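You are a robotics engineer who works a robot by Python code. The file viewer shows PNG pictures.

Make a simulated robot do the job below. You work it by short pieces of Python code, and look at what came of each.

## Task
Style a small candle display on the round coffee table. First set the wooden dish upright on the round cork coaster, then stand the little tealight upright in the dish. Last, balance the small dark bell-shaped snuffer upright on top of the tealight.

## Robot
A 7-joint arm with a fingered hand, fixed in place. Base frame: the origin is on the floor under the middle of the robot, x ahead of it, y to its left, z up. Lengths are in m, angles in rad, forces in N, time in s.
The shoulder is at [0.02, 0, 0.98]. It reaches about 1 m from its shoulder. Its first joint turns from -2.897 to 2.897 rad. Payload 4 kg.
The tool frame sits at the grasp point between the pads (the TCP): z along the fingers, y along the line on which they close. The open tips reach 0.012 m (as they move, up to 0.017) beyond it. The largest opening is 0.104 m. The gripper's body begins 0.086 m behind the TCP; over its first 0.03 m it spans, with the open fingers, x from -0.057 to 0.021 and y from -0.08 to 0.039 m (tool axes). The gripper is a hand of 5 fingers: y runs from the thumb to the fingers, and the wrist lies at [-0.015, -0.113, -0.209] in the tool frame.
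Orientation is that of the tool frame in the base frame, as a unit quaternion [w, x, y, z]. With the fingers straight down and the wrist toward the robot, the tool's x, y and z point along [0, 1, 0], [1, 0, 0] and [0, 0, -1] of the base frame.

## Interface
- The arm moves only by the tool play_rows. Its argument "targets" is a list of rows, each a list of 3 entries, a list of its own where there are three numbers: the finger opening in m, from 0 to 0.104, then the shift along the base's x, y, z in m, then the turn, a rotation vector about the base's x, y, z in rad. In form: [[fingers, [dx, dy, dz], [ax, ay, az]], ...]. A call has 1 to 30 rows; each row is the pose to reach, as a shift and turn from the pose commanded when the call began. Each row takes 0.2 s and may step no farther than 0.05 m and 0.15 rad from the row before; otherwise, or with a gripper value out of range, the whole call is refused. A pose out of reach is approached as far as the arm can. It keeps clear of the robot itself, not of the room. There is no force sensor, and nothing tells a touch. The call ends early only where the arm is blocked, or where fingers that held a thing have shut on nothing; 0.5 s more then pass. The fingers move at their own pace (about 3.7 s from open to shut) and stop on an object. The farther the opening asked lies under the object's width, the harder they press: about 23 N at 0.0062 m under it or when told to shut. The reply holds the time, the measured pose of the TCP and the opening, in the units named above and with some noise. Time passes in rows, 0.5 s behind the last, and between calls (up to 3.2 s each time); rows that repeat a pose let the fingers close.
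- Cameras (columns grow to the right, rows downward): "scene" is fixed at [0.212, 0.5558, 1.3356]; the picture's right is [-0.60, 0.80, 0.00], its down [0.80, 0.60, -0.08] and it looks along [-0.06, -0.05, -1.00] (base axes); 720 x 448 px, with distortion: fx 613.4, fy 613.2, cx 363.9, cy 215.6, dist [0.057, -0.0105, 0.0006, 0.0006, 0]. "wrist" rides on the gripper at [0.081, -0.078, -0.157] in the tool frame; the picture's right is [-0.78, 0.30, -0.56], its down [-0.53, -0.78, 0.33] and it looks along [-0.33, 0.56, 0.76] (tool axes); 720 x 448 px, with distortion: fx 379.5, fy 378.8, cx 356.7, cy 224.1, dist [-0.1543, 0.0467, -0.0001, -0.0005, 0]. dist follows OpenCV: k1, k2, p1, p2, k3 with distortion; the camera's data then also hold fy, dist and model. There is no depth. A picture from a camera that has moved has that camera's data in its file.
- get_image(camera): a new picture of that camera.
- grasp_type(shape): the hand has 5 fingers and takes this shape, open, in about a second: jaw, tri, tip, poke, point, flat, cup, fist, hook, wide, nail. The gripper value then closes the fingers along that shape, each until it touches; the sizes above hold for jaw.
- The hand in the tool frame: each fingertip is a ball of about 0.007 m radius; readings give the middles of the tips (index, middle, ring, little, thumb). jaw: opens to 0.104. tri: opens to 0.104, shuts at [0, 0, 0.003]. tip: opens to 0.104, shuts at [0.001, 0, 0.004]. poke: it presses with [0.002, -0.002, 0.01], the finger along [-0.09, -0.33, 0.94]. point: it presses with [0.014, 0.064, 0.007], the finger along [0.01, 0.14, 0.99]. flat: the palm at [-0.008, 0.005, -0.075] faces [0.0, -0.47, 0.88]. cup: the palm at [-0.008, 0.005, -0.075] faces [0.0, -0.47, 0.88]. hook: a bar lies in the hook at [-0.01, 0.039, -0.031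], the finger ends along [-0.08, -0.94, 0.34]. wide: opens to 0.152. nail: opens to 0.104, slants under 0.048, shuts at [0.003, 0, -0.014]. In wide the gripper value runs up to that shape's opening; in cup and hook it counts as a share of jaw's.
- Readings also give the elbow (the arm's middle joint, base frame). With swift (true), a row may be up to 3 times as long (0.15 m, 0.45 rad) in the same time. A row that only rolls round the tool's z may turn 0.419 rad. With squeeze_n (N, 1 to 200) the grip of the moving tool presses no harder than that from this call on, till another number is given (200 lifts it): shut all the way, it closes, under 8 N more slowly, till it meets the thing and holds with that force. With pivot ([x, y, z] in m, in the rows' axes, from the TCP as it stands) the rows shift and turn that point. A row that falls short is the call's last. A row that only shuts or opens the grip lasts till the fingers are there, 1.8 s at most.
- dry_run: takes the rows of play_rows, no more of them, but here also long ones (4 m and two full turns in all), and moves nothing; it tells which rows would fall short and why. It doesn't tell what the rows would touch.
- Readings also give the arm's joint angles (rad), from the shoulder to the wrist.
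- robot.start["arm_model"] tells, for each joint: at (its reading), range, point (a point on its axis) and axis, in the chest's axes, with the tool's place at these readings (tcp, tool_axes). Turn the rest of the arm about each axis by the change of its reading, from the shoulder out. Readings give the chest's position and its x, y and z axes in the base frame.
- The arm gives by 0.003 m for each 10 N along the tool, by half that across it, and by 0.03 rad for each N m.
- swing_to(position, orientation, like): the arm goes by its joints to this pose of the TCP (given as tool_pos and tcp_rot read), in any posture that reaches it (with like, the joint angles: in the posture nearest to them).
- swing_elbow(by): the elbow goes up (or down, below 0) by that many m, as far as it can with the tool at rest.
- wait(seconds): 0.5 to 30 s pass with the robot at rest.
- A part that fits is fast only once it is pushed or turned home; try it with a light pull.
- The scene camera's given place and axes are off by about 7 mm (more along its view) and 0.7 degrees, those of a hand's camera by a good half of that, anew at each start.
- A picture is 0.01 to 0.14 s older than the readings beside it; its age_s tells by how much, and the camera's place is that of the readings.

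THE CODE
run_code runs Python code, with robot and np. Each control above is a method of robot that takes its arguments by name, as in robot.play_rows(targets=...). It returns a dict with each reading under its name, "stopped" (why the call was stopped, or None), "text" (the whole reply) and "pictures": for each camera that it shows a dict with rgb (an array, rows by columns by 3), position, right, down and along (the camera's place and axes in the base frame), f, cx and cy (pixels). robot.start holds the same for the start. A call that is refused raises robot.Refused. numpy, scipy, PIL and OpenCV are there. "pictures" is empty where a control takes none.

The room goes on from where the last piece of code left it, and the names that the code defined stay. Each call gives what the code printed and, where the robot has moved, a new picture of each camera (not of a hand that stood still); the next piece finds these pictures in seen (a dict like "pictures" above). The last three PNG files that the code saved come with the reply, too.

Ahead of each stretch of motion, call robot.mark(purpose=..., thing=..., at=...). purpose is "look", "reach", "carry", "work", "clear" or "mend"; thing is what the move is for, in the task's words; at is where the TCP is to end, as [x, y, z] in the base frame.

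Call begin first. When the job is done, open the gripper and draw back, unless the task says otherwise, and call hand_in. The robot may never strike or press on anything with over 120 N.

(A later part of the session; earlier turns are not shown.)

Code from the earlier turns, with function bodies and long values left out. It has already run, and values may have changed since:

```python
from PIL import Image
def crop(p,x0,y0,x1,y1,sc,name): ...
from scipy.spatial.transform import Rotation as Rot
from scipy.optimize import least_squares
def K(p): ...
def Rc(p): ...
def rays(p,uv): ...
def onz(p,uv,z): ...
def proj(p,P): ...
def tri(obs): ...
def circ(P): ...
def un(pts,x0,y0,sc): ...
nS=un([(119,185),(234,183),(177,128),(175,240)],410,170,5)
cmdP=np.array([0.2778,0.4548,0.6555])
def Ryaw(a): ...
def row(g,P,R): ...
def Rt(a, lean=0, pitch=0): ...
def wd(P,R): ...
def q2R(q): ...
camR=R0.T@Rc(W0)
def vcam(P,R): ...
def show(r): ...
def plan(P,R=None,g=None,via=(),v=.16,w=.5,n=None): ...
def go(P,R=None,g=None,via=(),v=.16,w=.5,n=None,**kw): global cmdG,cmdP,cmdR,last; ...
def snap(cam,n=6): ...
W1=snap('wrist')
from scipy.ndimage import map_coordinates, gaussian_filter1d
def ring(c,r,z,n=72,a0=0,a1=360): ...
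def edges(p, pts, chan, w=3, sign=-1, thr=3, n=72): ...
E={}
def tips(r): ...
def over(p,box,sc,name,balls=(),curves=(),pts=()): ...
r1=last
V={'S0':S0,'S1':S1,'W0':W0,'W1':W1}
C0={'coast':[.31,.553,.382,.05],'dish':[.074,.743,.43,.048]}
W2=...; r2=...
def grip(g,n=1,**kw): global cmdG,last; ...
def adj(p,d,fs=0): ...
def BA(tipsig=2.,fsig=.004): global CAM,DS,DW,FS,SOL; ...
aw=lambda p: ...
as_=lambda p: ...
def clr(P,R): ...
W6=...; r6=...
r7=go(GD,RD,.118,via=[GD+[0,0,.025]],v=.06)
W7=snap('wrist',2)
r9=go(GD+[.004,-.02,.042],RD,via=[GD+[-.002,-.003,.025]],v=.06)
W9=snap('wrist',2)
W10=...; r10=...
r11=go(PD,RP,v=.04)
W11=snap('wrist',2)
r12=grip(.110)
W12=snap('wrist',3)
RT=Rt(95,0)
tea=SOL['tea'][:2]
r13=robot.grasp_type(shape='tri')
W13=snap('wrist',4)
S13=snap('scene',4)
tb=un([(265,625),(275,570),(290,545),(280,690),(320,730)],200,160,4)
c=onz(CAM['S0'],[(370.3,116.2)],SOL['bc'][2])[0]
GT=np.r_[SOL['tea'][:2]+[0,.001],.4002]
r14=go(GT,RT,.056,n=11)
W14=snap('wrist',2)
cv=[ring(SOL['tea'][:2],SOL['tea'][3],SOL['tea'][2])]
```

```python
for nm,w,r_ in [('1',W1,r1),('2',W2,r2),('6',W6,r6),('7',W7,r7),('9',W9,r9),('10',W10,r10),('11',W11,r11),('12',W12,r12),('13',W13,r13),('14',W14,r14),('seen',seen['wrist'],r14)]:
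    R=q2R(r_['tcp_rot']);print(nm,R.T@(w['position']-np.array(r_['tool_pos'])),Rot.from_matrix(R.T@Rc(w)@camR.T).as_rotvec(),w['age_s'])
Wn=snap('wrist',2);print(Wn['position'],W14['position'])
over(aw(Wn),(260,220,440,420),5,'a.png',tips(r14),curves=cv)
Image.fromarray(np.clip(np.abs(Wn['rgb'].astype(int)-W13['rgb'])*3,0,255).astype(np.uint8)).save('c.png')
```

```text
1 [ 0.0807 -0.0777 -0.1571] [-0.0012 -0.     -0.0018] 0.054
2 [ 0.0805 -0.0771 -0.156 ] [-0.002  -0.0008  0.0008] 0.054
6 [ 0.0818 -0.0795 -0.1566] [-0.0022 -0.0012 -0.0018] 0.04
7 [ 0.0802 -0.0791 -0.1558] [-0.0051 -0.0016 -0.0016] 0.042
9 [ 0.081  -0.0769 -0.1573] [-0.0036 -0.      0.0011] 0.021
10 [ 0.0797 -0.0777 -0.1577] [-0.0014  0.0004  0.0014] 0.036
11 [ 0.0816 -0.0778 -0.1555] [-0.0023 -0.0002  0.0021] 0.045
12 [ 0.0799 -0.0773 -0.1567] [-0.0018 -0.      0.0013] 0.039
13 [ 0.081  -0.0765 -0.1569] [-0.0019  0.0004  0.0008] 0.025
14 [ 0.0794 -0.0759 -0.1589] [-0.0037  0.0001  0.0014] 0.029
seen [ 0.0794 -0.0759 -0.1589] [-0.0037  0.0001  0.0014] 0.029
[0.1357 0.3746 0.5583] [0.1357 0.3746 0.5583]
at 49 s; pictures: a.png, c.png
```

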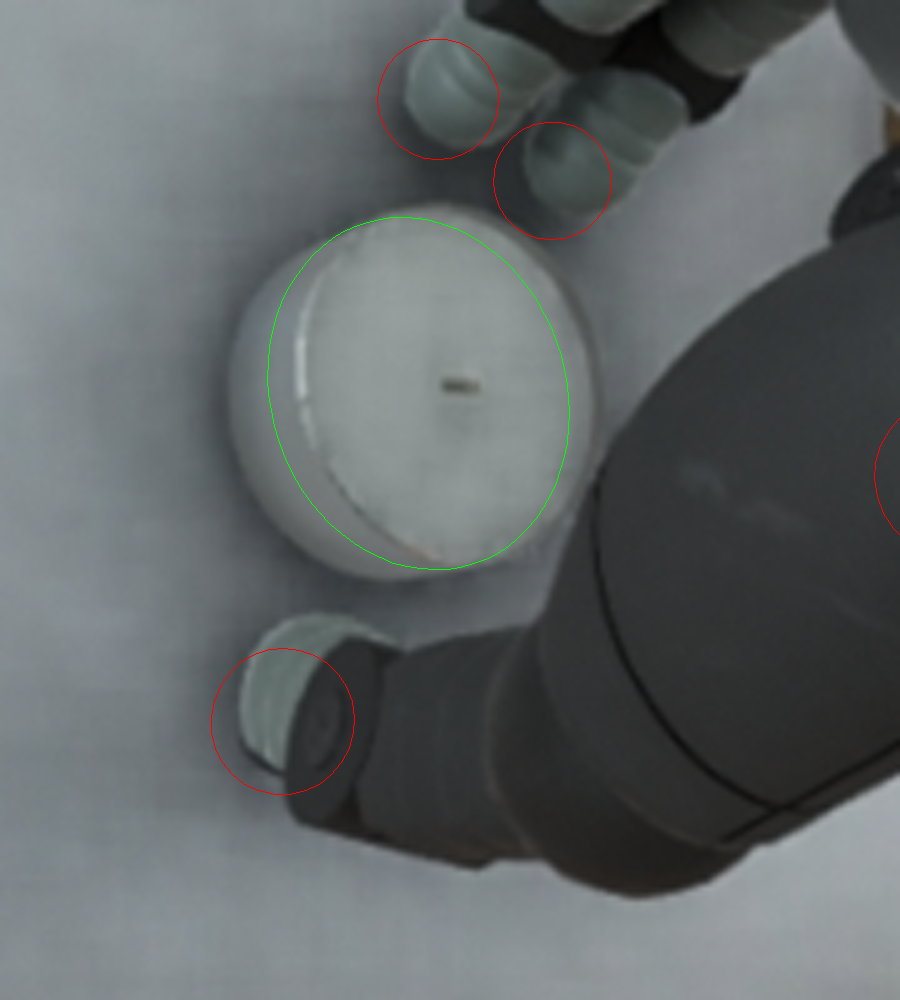

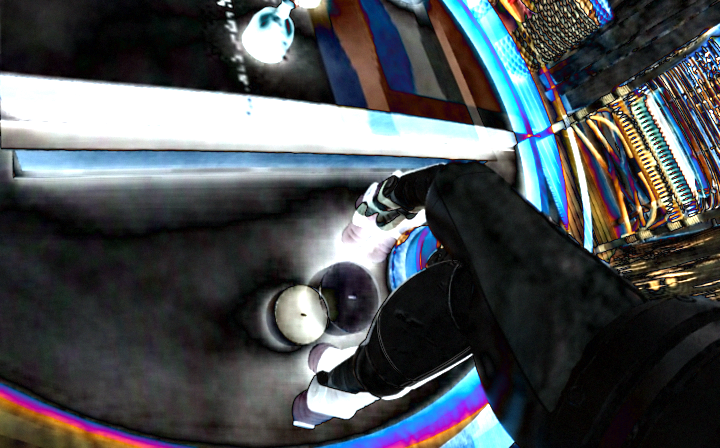

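```python
camT=np.array([.0806,-.0777,-.1568]);camR=Rot.from_rotvec([-.0022,-.0003,.0002]).as_matrix()@camR
def wc(p,r):
    q=vcam(r['tool_pos'],q2R(r['tcp_rot']));q['rgb']=p['rgb'];return aw(q)
robot.mark(purpose='reach',thing='tealight',at=GT.tolist())
r15=grip(.026,squeeze_n=8)
W15=snap('wrist',2)
over(wc(W15,r15),(260,220,440,420),6,'a.png',tips(r15),curves=cv);print(tips(r15))
```

```text
{'stopped': None, 'time': 50.4, 'tool_pos': [0.209, 0.457, 0.3995], 'tcp_rot': [0.003, -0.045, 0.999, -0.001], 'opening': 0.0337, 'fingertips': [[0.0075, 0.0227, 0.0039], [-0.0087, 0.0234, 0.0047], [-0.0243, -0.0072, -0.0623], [-0.0364, -0.0068, -0.0671], [0.0005, -0.0243, 0.0031]], 'joint angles': [-1.164, 1.557, -0.155, 1.525, -0.695, -0.682, 0.253]}
err [ 0.0003 -0.0005 -0.0007]
[[0.1995 0.4789 0.3955]
 [0.2156 0.4811 0.3948]
 [0.2335 0.4521 0.462 ]
 [0.2455 0.4536 0.4668]
 [0.2107 0.4327 0.3965]]
at 50 s; pictures: scene, wrist, a.png
```

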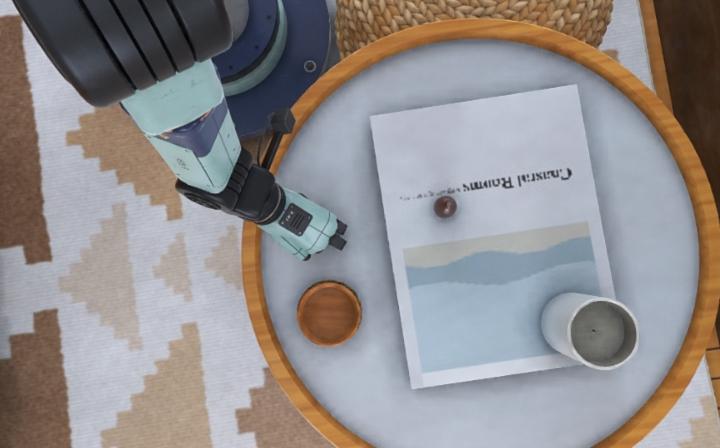

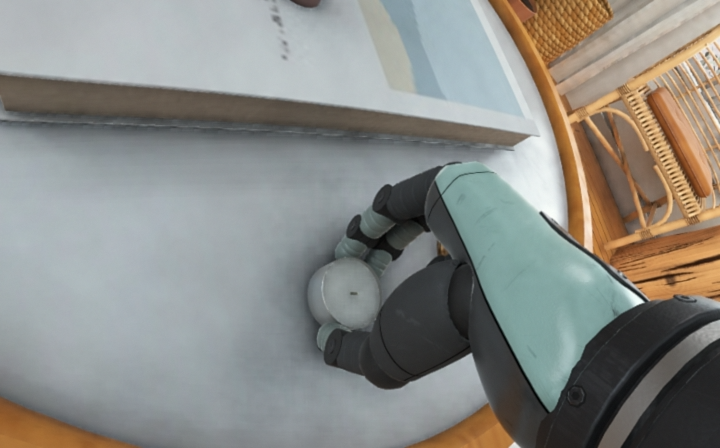

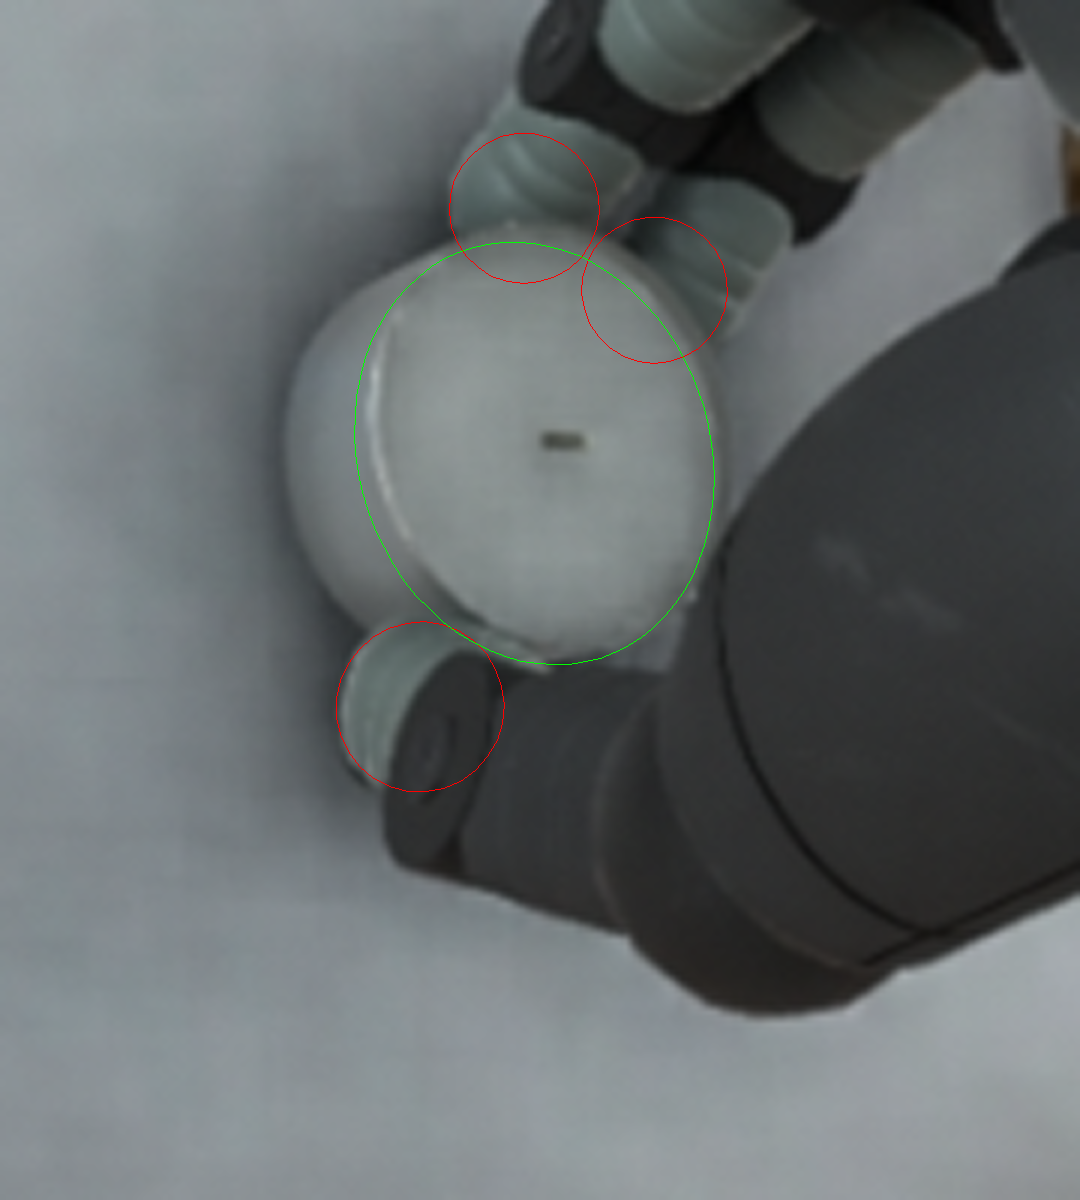

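```python
dc=SOL['dish4'][:2]
robot.mark(purpose='carry',thing='tealight',at=[dc[0],dc[1],.417])
r16=go([dc[0],dc[1],.447],RT,via=[cmdP+[0,0,.075],[dc[0]-.015,dc[1]-.015,.495]],v=.13)
W16=snap('wrist',3);S16=snap('scene',3)
cv=[ring(dc,SOL['dish4'][3],SOL['dish4'][2]),ring(dc,.0397,SOL['dish4'][2]-.012)]
over(wc(W16,r16),(220,200,440,420),5,'a.png',curves=cv);crop(W16,220,200,440,420,5,'b.png')
```

```text
{'stopped': None, 'time': 53.2, 'tool_pos': [0.3089, 0.556, 0.4477], 'tcp_rot': [-0.002, -0.044, 0.999, -0.002], 'opening': 0.0336, 'fingertips': [[0.0075, 0.0227, 0.0039], [-0.0087, 0.0234, 0.0047], [-0.0251, -0.004, -0.0654], [-0.0372, -0.0053, -0.0702], [0.0005, -0.0243, 0.0031]], 'joint angles': [-1.026, 1.524, -0.11, 1.171, -1.337, -0.473, 0.836]}
err [0.0006 0.0003 0.0007] [-0.0042  0.0038  0.0008]
at 53 s; pictures: scene, wrist, a.png, b.png
```

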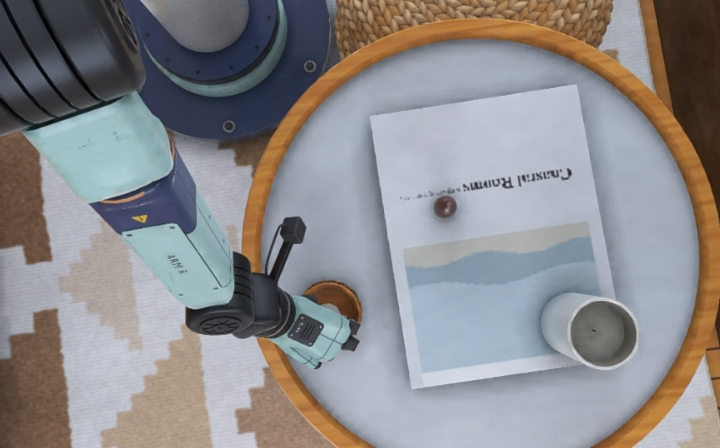

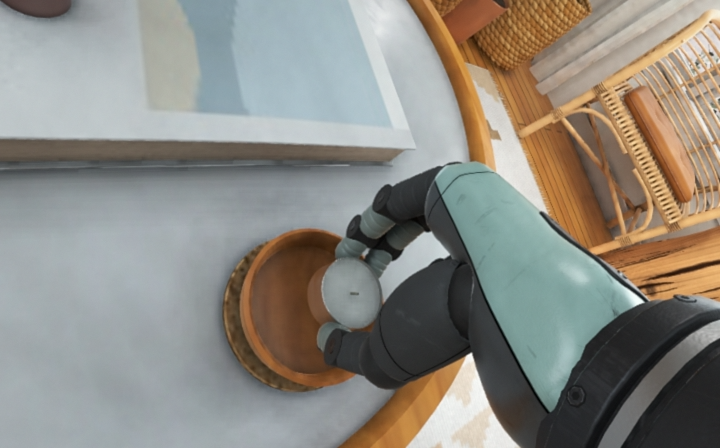

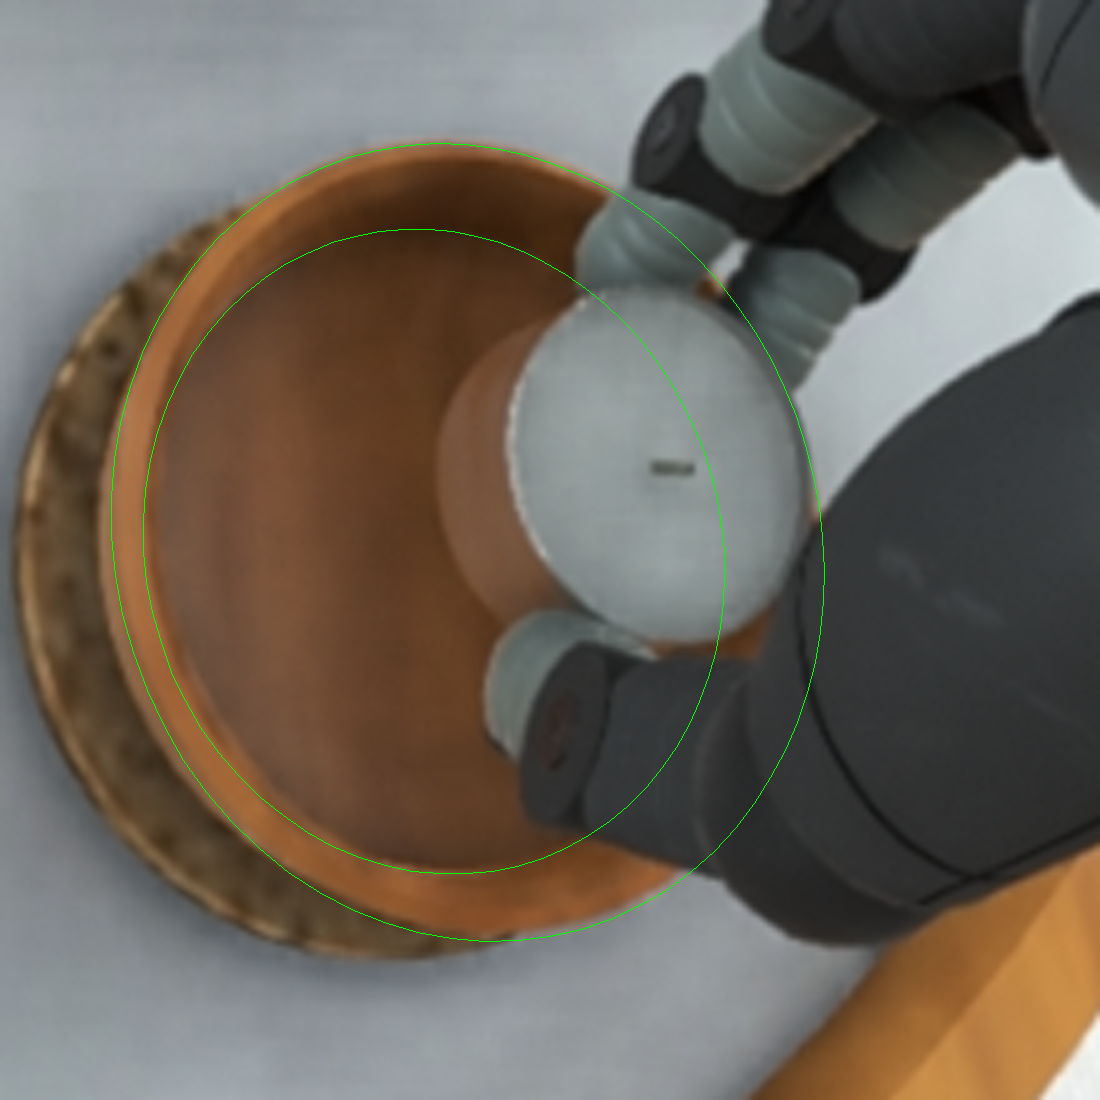

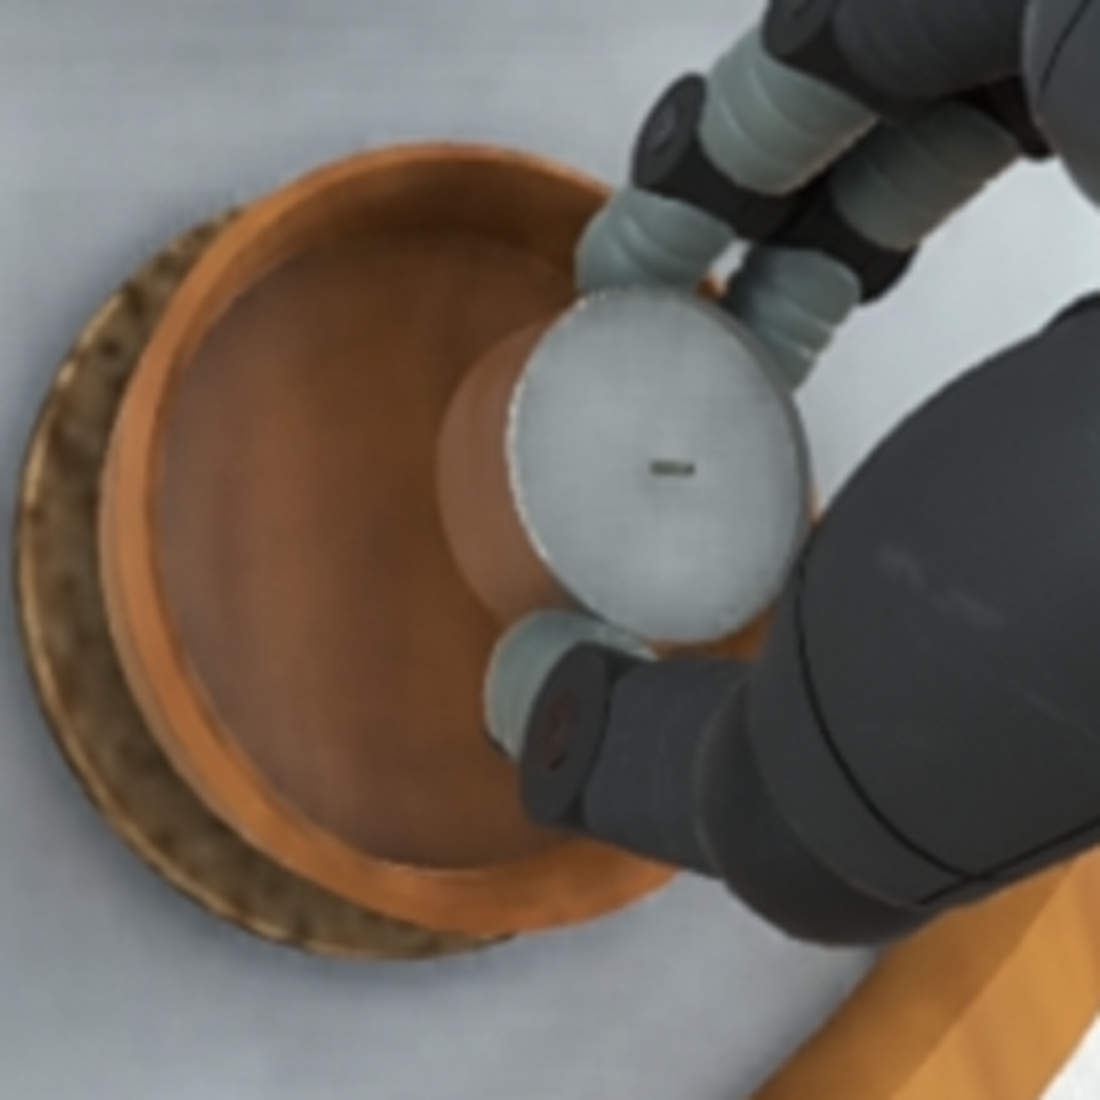

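```python
from scipy.ndimage import gaussian_filter
def rect(cam,c,z,h=.03,st=.0005):
    g=np.arange(-h,h+1e-9,st);X,Y=np.meshgrid(g,g);uv=proj(cam,np.c_[X.ravel()+c[0],Y.ravel()+c[1],np.full(X.size,z)])
    im=np.log(cam['rgb'][...,0].astype(float)+5)
    return map_coordinates(im,[uv[:,1],uv[:,0]],order=1).reshape(X.shape),np.hypot(X,Y)
def hp(a): return gaussian_filter(a,1.2)-gaussian_filter(a,5)
for va,ka,vb,kb in [('W1','dish','W2','dish'),('W5','dish2','W6','dish3'),('S0','dish','W2','dish'),('S0','dish','W1','dish')]:
    o=[]
    for dz in np.arange(.006,.0241,.002):
        a,rr_=rect(CAM[va],SOL[ka][:2],SOL[ka][2]-dz);b,_=rect(CAM[vb],SOL[kb][:2],SOL[kb][2]-dz);m=rr_<.025
        o.append(np.corrcoef(hp(a)[m],hp(b)[m])[0,1])
    print(va,vb,np.round(o,2))
print(np.arange(.006,.0241,.002))
tt=un([(508,440),(535,345),(640,284),(740,325),(795,410),(810,500),(770,605),(690,642),(600,612),(535,540)],220,200,5)
c16=wc(W16,r16);T=np.array(r16['tool_pos'])
for dz in [.001,.003,.005]: c,r_,sd=circ(onz(c16,tt,T[2]+dz));print(dz,c-T[:2],r_,sd)
```

```text
W1 W2 [0.68 0.72 0.77 0.81 0.86 0.9  0.92 0.92 0.9  0.85]
W5 W6 [-0.33 -0.33 -0.19  0.08  0.45  0.79  0.88  0.61  0.21 -0.  ]
S0 W2 [0.09 0.16 0.28 0.44 0.61 0.77 0.86 0.86 0.78 0.65]
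S0 W1 [0.26 0.38 0.51 0.63 0.74 0.82 0.86 0.87 0.83 0.76]
[0.006 0.008 0.01  0.012 0.014 0.016 0.018 0.02  0.022 0.024]
0.001 [0.0011 0.0026] 0.019026984973133543 0.00023026057508767814
0.003 [0.0002 0.0015] 0.018797551045036075 0.0002274840138876277
0.005 [-0.0007  0.0004] 0.018568117116932587 0.0002247074526875955
at 53 s; pictures: none, as the robot has not moved
```

```python
PTL=np.array([dc[0]-.0008,dc[1]-.001,.4105])
robot.mark(purpose='carry',thing='tealight',at=PTL.tolist())
r17=go(PTL,RT,v=.035)
W17=snap('wrist',3);S17=snap('scene',3)
over(wc(W17,r17),(220,190,440,420),5,'a.png',tips(r17),curves=cv);crop(W17,220,200,440,420,5,'b.png')
R=q2R(r17['tcp_rot']);print('tcp from camera',W17['position']-R@camT,W16['position']-R@camT,W15['position']-q2R(r15['tcp_rot'])@camT)
```

```text
{'stopped': None, 'time': 55.4, 'tool_pos': [0.3077, 0.5545, 0.4129], 'tcp_rot': [0.0, -0.045, 0.999, 0.001], 'opening': 0.033, 'fingertips': [[0.0075, 0.0227, 0.0039], [-0.0085, 0.022, 0.0041], [-0.0251, -0.004, -0.0654], [-0.0372, -0.0053, -0.0702], [0.0005, -0.0243, 0.0031]], 'joint angles': [-1.026, 1.614, -0.113, 1.089, -1.299, -0.476, 0.806]}
err [ 0.0002 -0.0002  0.0024] [0.002  0.0001 0.0028]
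tcp from camera [0.308  0.555  0.4128] [0.309  0.5568 0.449 ] [0.21   0.4589 0.4016]
at 55 s; pictures: scene, wrist, a.png, b.png
```

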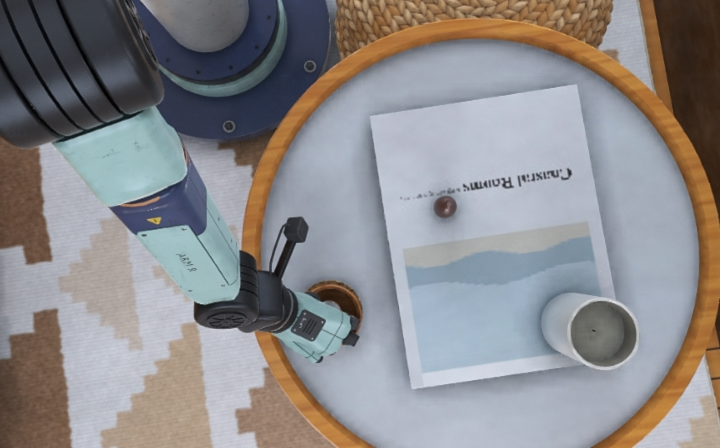

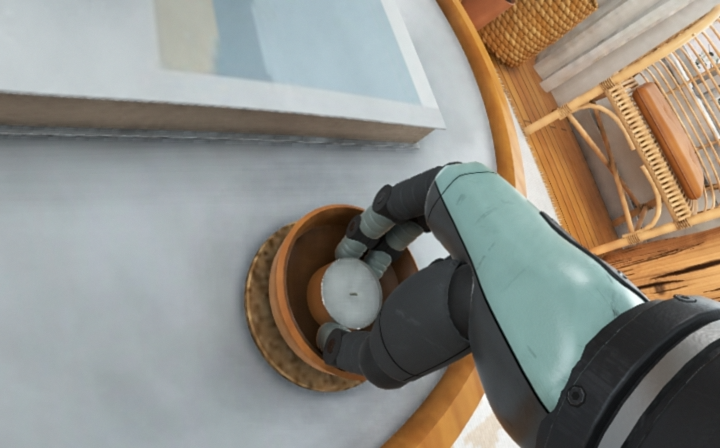

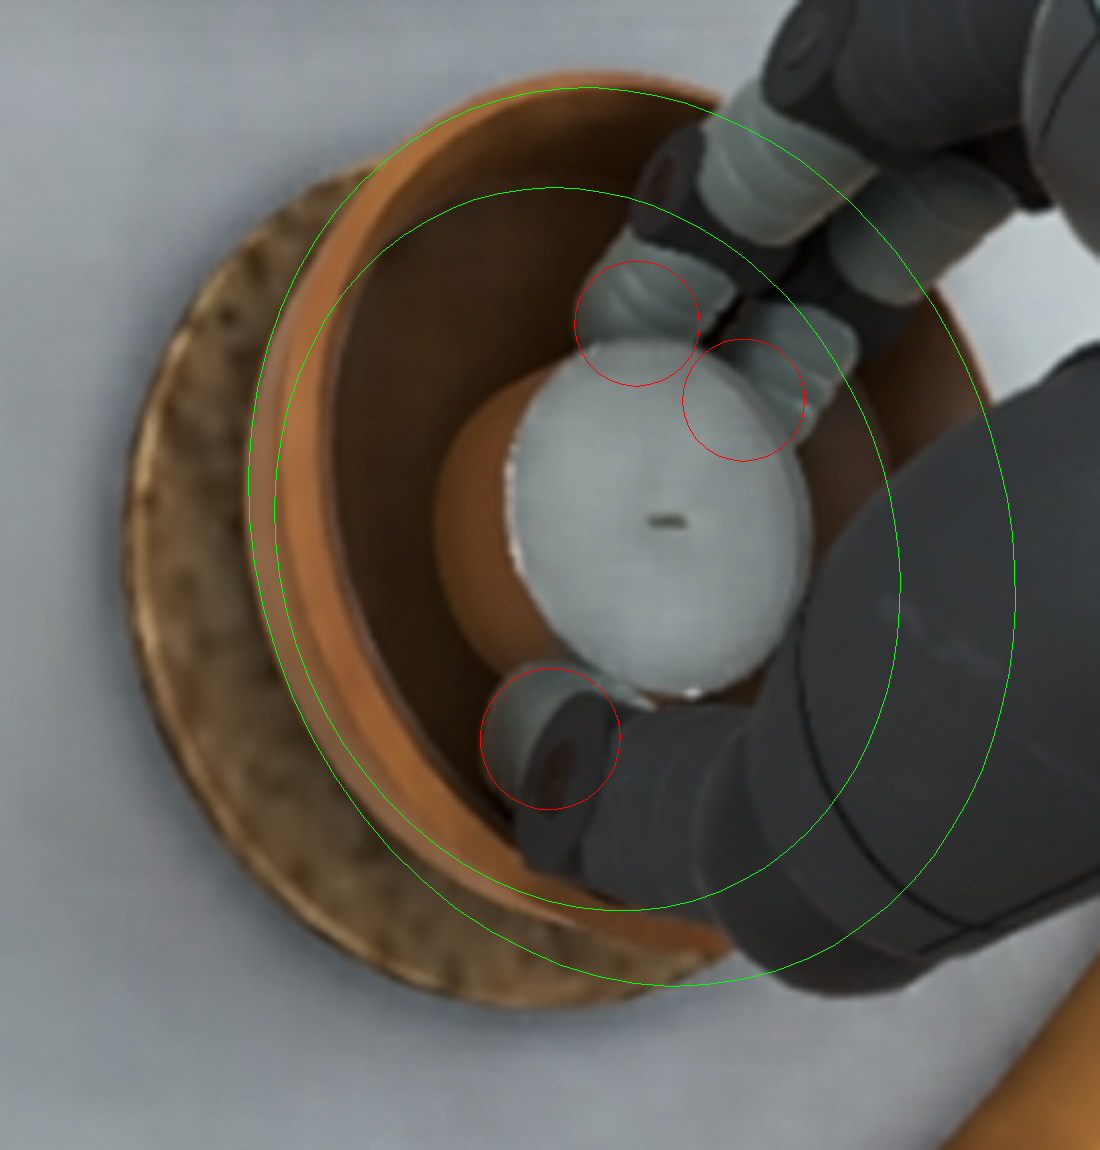

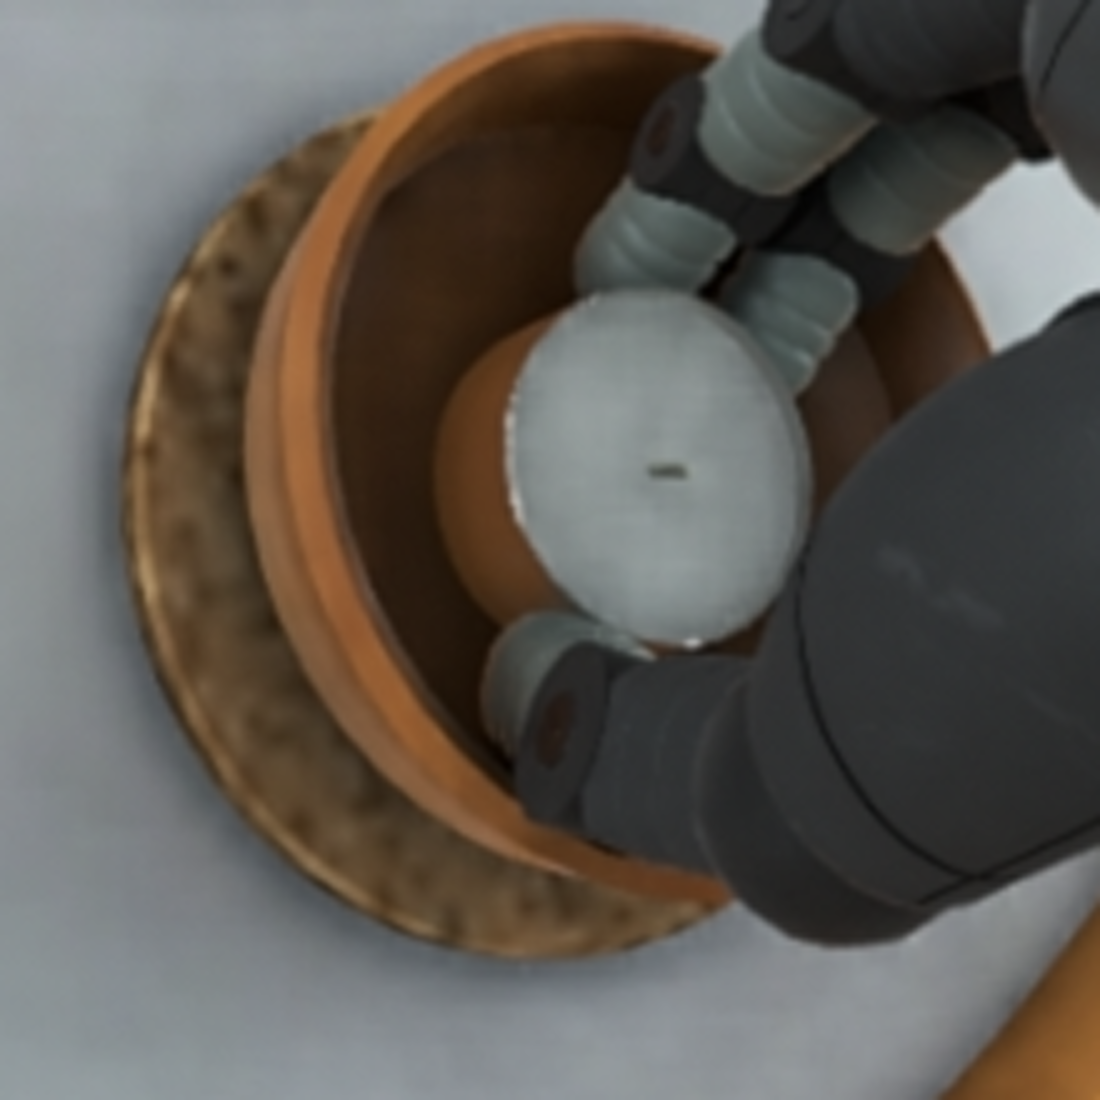

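```python
robot.mark(purpose='clear',thing='tealight',at=PTL.tolist())
r18=grip(.044)
W18=snap('wrist',3);S18=snap('scene',2)
crop(W18,220,200,440,420,5,'b.png')
R=q2R(r18['tcp_rot']);print('tcp from camera',W18['position']-R@camT);print(tips(r18))
# snuffer outline
zb=SOL['bc'][2]
sb13=un([(147,470),(175,560),(250,650),(370,725),(500,755),(590,738)],230,0,12)
sb1=un([(220,490),(240,395),(290,315),(240,600),(300,675)],225,370,12)
print(circ(onz(CAM['W13'],sb13,zb)),circ(onz(CAM['W1'],sb1,zb)),circ(np.r_[onz(CAM['W13'],sb13,zb),onz(CAM['W1'],sb1,zb)]),circ(onz(CAM['S0'],nS,zb+.008)))
sc=np.array([.0775,.5995])
prof=[(0,.0165),(.008,.016),(.016,.0155),(.022,.013),(.027,.0095),(.031,.004),(.038,.0028),(.040,.005),(.044,.003)]
cs=[ring(sc,r_,zb+h) for h,r_ in prof]
over(CAM['W13'],(230,0,320,75),12,'a.png',curves=cs);over(CAM['W1'],(225,370,305,448),10,'c.png',curves=cs)
```

```text
{'stopped': None, 'time': 58.5, 'tool_pos': [0.308, 0.558, 0.4172], 'tcp_rot': [0.002, -0.045, 0.999, 0.006], 'opening': 0.0428, 'fingertips': [[0.0086, 0.0268, 0.0048], [-0.0091, 0.0253, 0.0029], [-0.0246, -0.0065, -0.0568], [-0.0361, -0.0077, -0.0629], [-0.0002, -0.0281, 0.0027]], 'joint angles': [-1.025, 1.606, -0.11, 1.096, -1.288, -0.48, 0.792]}
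err [0.0005 0.0033 0.0067]
tcp from camera [0.3088 0.5574 0.4169]
[[0.297  0.584  0.4127]
 [0.3148 0.584  0.4146]
 [0.3329 0.553  0.474 ]
 [0.3444 0.5528 0.4802]
 [0.3107 0.5301 0.4142]]
(array([0.0774, 0.5982]), np.float64(0.016599031048584952), np.float64(8.085440072259676e-05)) (array([0.0771, 0.5999]), np.float64(0.01699178420536184), np.float64(7.529459889570882e-05)) (array([0.0772, 0.5993]), np.float64(0.0174178407725571), np.float64(0.00022869775867986856)) (array([0.0775, 0.6002]), np.float64(0.01678584158527454), np.float64(0.00016152988695372362))
at 58 s; pictures: scene, wrist, b.png, a.png, c.png
```

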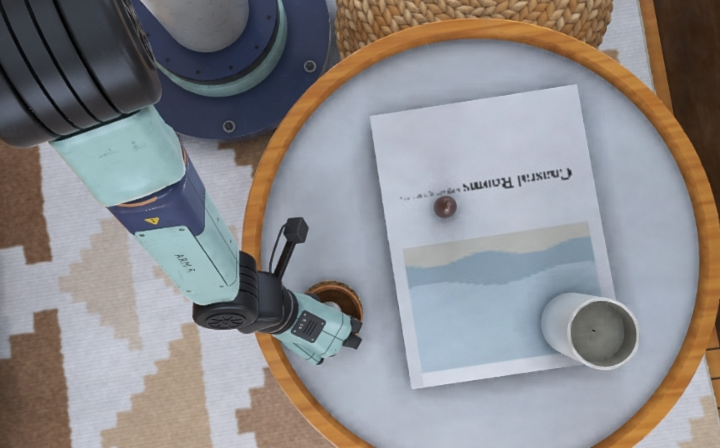

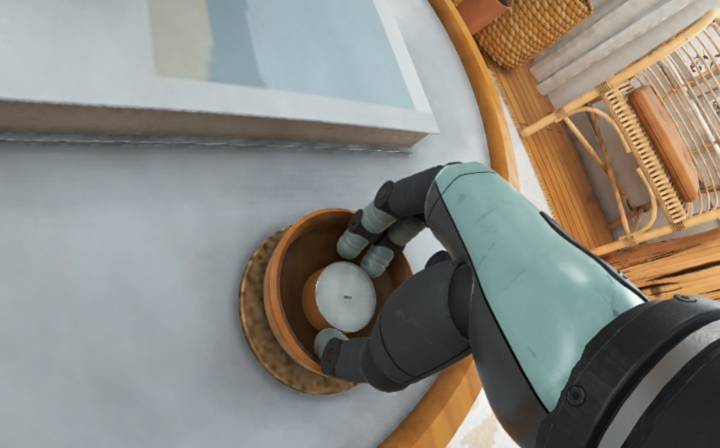

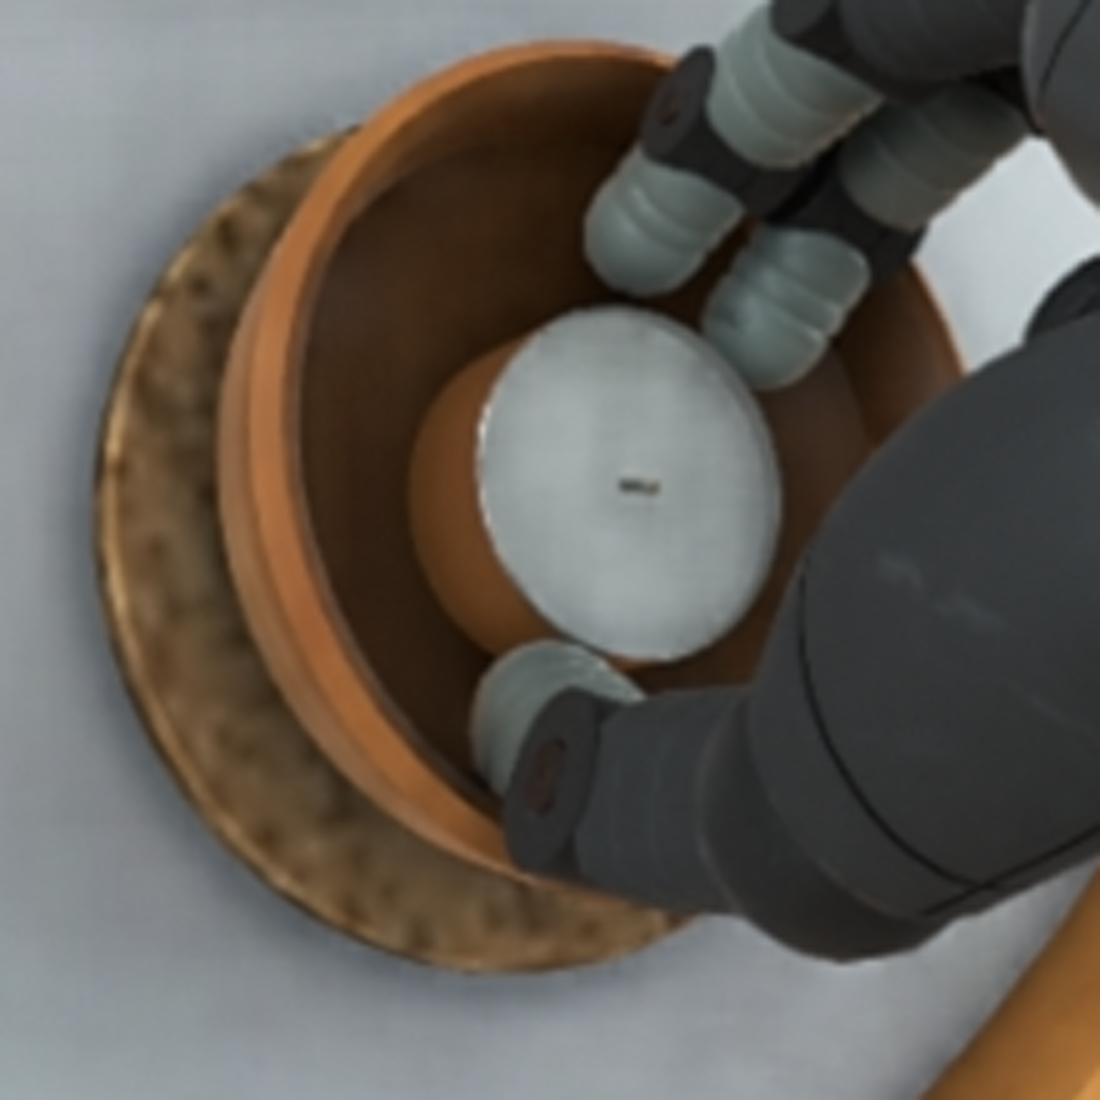

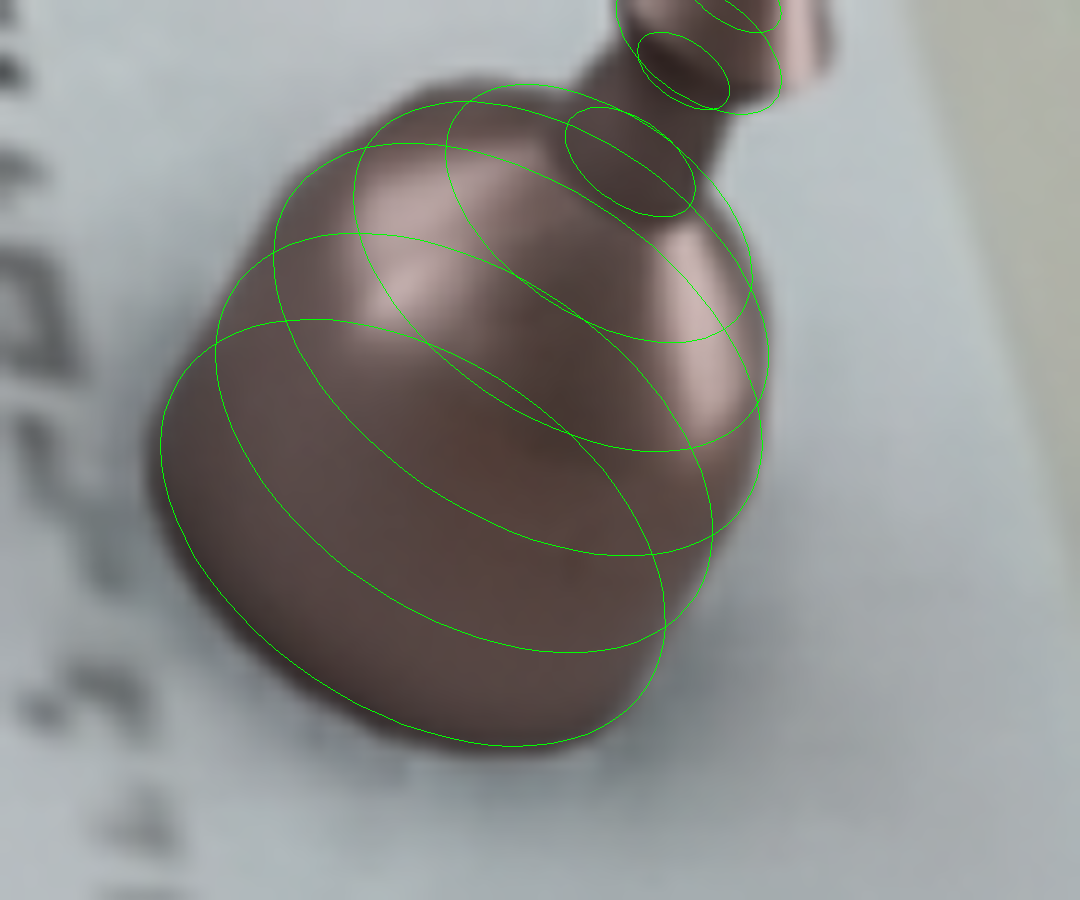

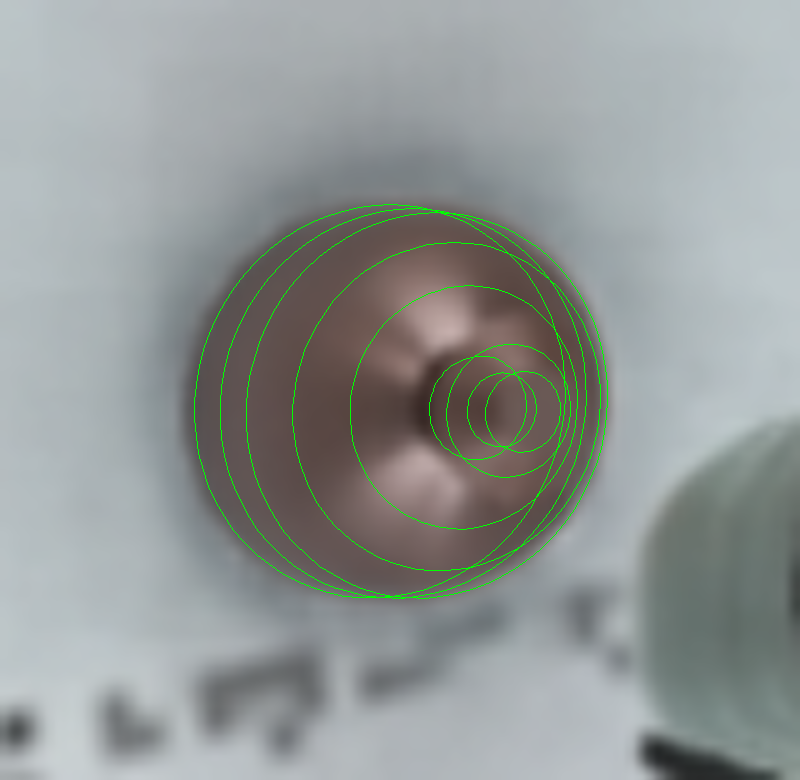

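```python
sc=np.array([.0773,.5995])
robot.mark(purpose='reach',thing='snuffer',at=[sc[0],sc[1],.438])
via=[cmdP+[0,.006,.07],cmdP+[0,.004,.13],[.11,.595,.535]]
rows,_,_=plan([sc[0],sc[1],.487],RT,.056,via,v=.16)
for q in rows:
    if q[1][2]<.04: q[0]=.044
print(np.array([[q[0],*(cmdP+q[1])] for q in rows]))
r19=robot.play_rows(targets=rows);cmdP=np.array([sc[0],sc[1],.487]);cmdG=.056;show(r19)
W19=snap('wrist',3);S19=snap('scene',6)
over(wc(W19,r19),(240,210,420,400),6,'a.png',tips(r19),curves=cs)
over(as_(S19),(285,268,375,358),12,'b.png',curves=[ring(SOL['coast'][:2],SOL['coast'][3],SOL['coast'][2]),cv[0],ring(dc,.0186,.415)])
```

```text
[[0.044  0.3075 0.555  0.4145]
 [0.044  0.3074 0.5559 0.4256]
 [0.044  0.3062 0.5572 0.4428]
 [0.056  0.3014 0.5591 0.4643]
 [0.056  0.2883 0.5621 0.4865]
 [0.056  0.2658 0.5665 0.5038]
 [0.056  0.2376 0.5717 0.5143]
 [0.056  0.2075 0.5771 0.5193]
 [0.056  0.1774 0.5824 0.5201]
 [0.056  0.1491 0.5874 0.5176]
 [0.056  0.1239 0.5918 0.5125]
 [0.056  0.1031 0.5954 0.5055]
 [0.056  0.0881 0.5978 0.4974]
 [0.056  0.0797 0.5992 0.4901]
 [0.056  0.0773 0.5995 0.487 ]]
{'stopped': None, 'time': 61.9, 'tool_pos': [0.0784, 0.6004, 0.4877], 'tcp_rot': [-0.002, -0.043, 0.999, -0.001], 'opening': 0.0546, 'fingertips': [[0.0078, 0.0352, 0.0034], [-0.0093, 0.0343, 0.0035], [-0.0247, -0.007, -0.0558], [-0.0365, -0.0078, -0.0623], [0.0005, -0.0363, 0.0026]], 'joint angles': [-1.52, 1.377, -0.154, 1.443, -0.614, -0.394, 0.534]}
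at 62 s; pictures: scene, wrist, a.png, b.png
```

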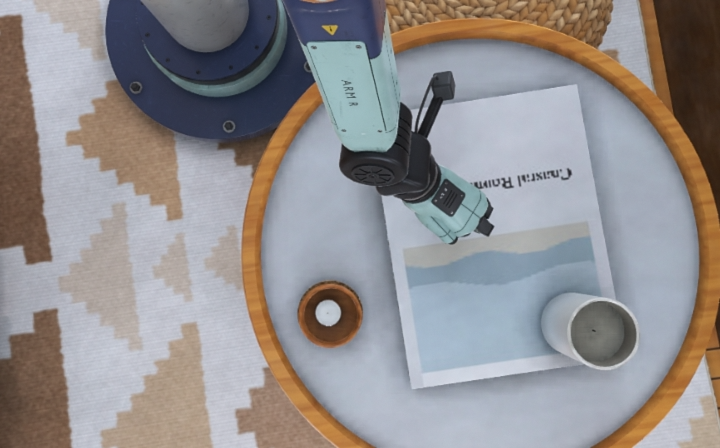

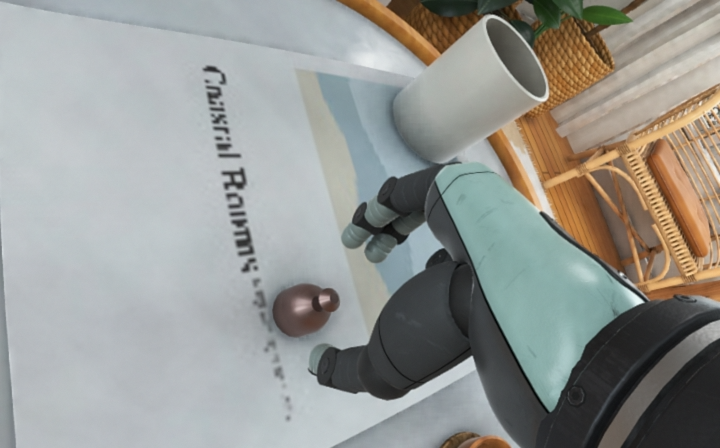

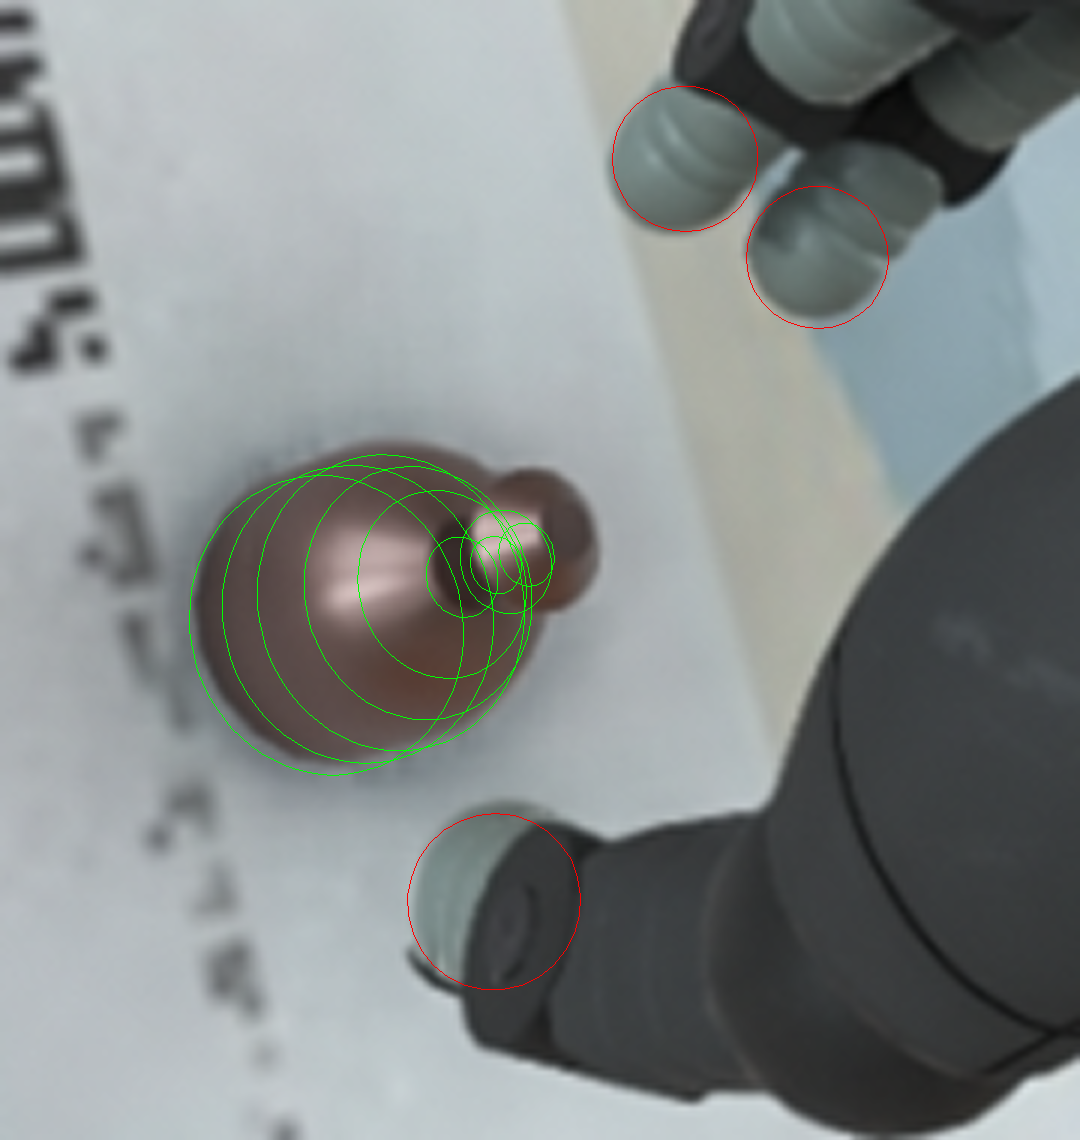

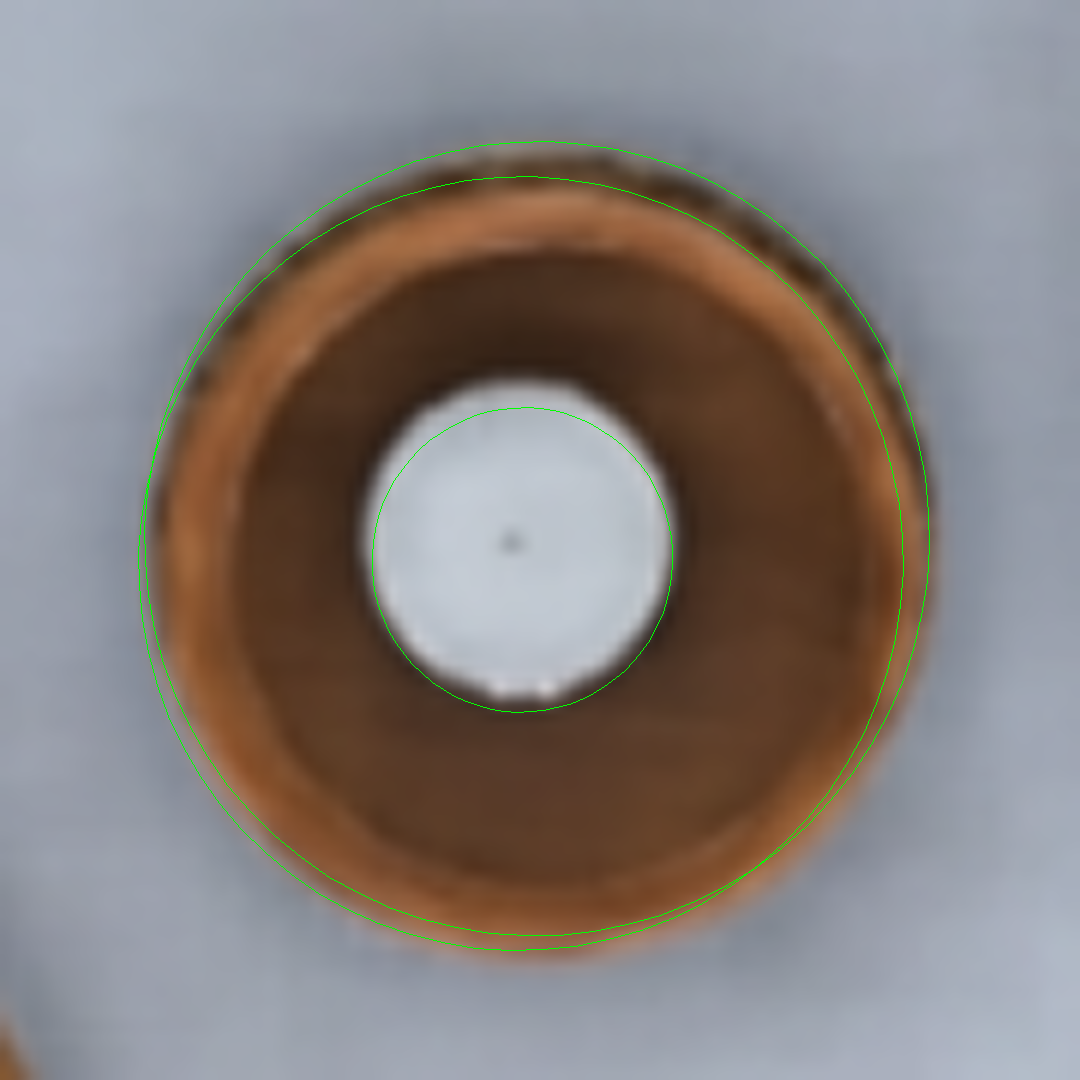

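```python
sb19=un([(197,610),(212,540),(205,660),(232,708),(290,752),(335,762)],240,210,6)
def cfix(P,r,c0):
    return least_squares(lambda c:np.linalg.norm(P[:,:2]-c,axis=1)-r,c0,x_scale=.001).x
c1=cfix(onz(wc(W19,r19),sb19,zb),.0168,sc);rel=c1-np.array(r19['tool_pos'][:2]);print(c1,rel,cfix(onz(aw(W19),sb19,zb),.0168,sc))
GS=np.r_[cmdP[:2]+rel+[-.0003,.0003],.4375];print(GS)
assert np.linalg.norm(GS[:2]-sc)<.003
robot.mark(purpose='reach',thing='snuffer',at=GS.tolist())
r20=go(GS,RT,.052,v=.06)
W20=snap('wrist',2)
over(wc(W20,r20),(270,210,450,400),6,'a.png',tips(r20),curves=cs);print(tips(r20))
```

```text
[0.0778 0.6014] [-0.0006  0.001 ] [0.077  0.6006]
[0.0764 0.6008 0.4375]
{'stopped': None, 'time': 63.7, 'tool_pos': [0.0775, 0.6031, 0.4377], 'tcp_rot': [-0.002, -0.044, 0.999, -0.001], 'opening': 0.0516, 'fingertips': [[0.0074, 0.0334, 0.0046], [-0.0091, 0.0329, 0.0044], [-0.0253, -0.0076, -0.0547], [-0.0371, -0.0084, -0.0623], [0.0, -0.0327, 0.0032]], 'joint angles': [-1.52, 1.506, -0.154, 1.328, -0.571, -0.403, 0.508]}
err [0.0011 0.0023 0.0002] [-0.0022  0.0039  0.0008]
[[0.0672 0.6357 0.4331]
 [0.0837 0.6367 0.4332]
 [0.1036 0.5979 0.4923]
 [0.1154 0.5981 0.4999]
 [0.0804 0.5705 0.4346]]
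at 64 s; pictures: scene, wrist, a.png
```

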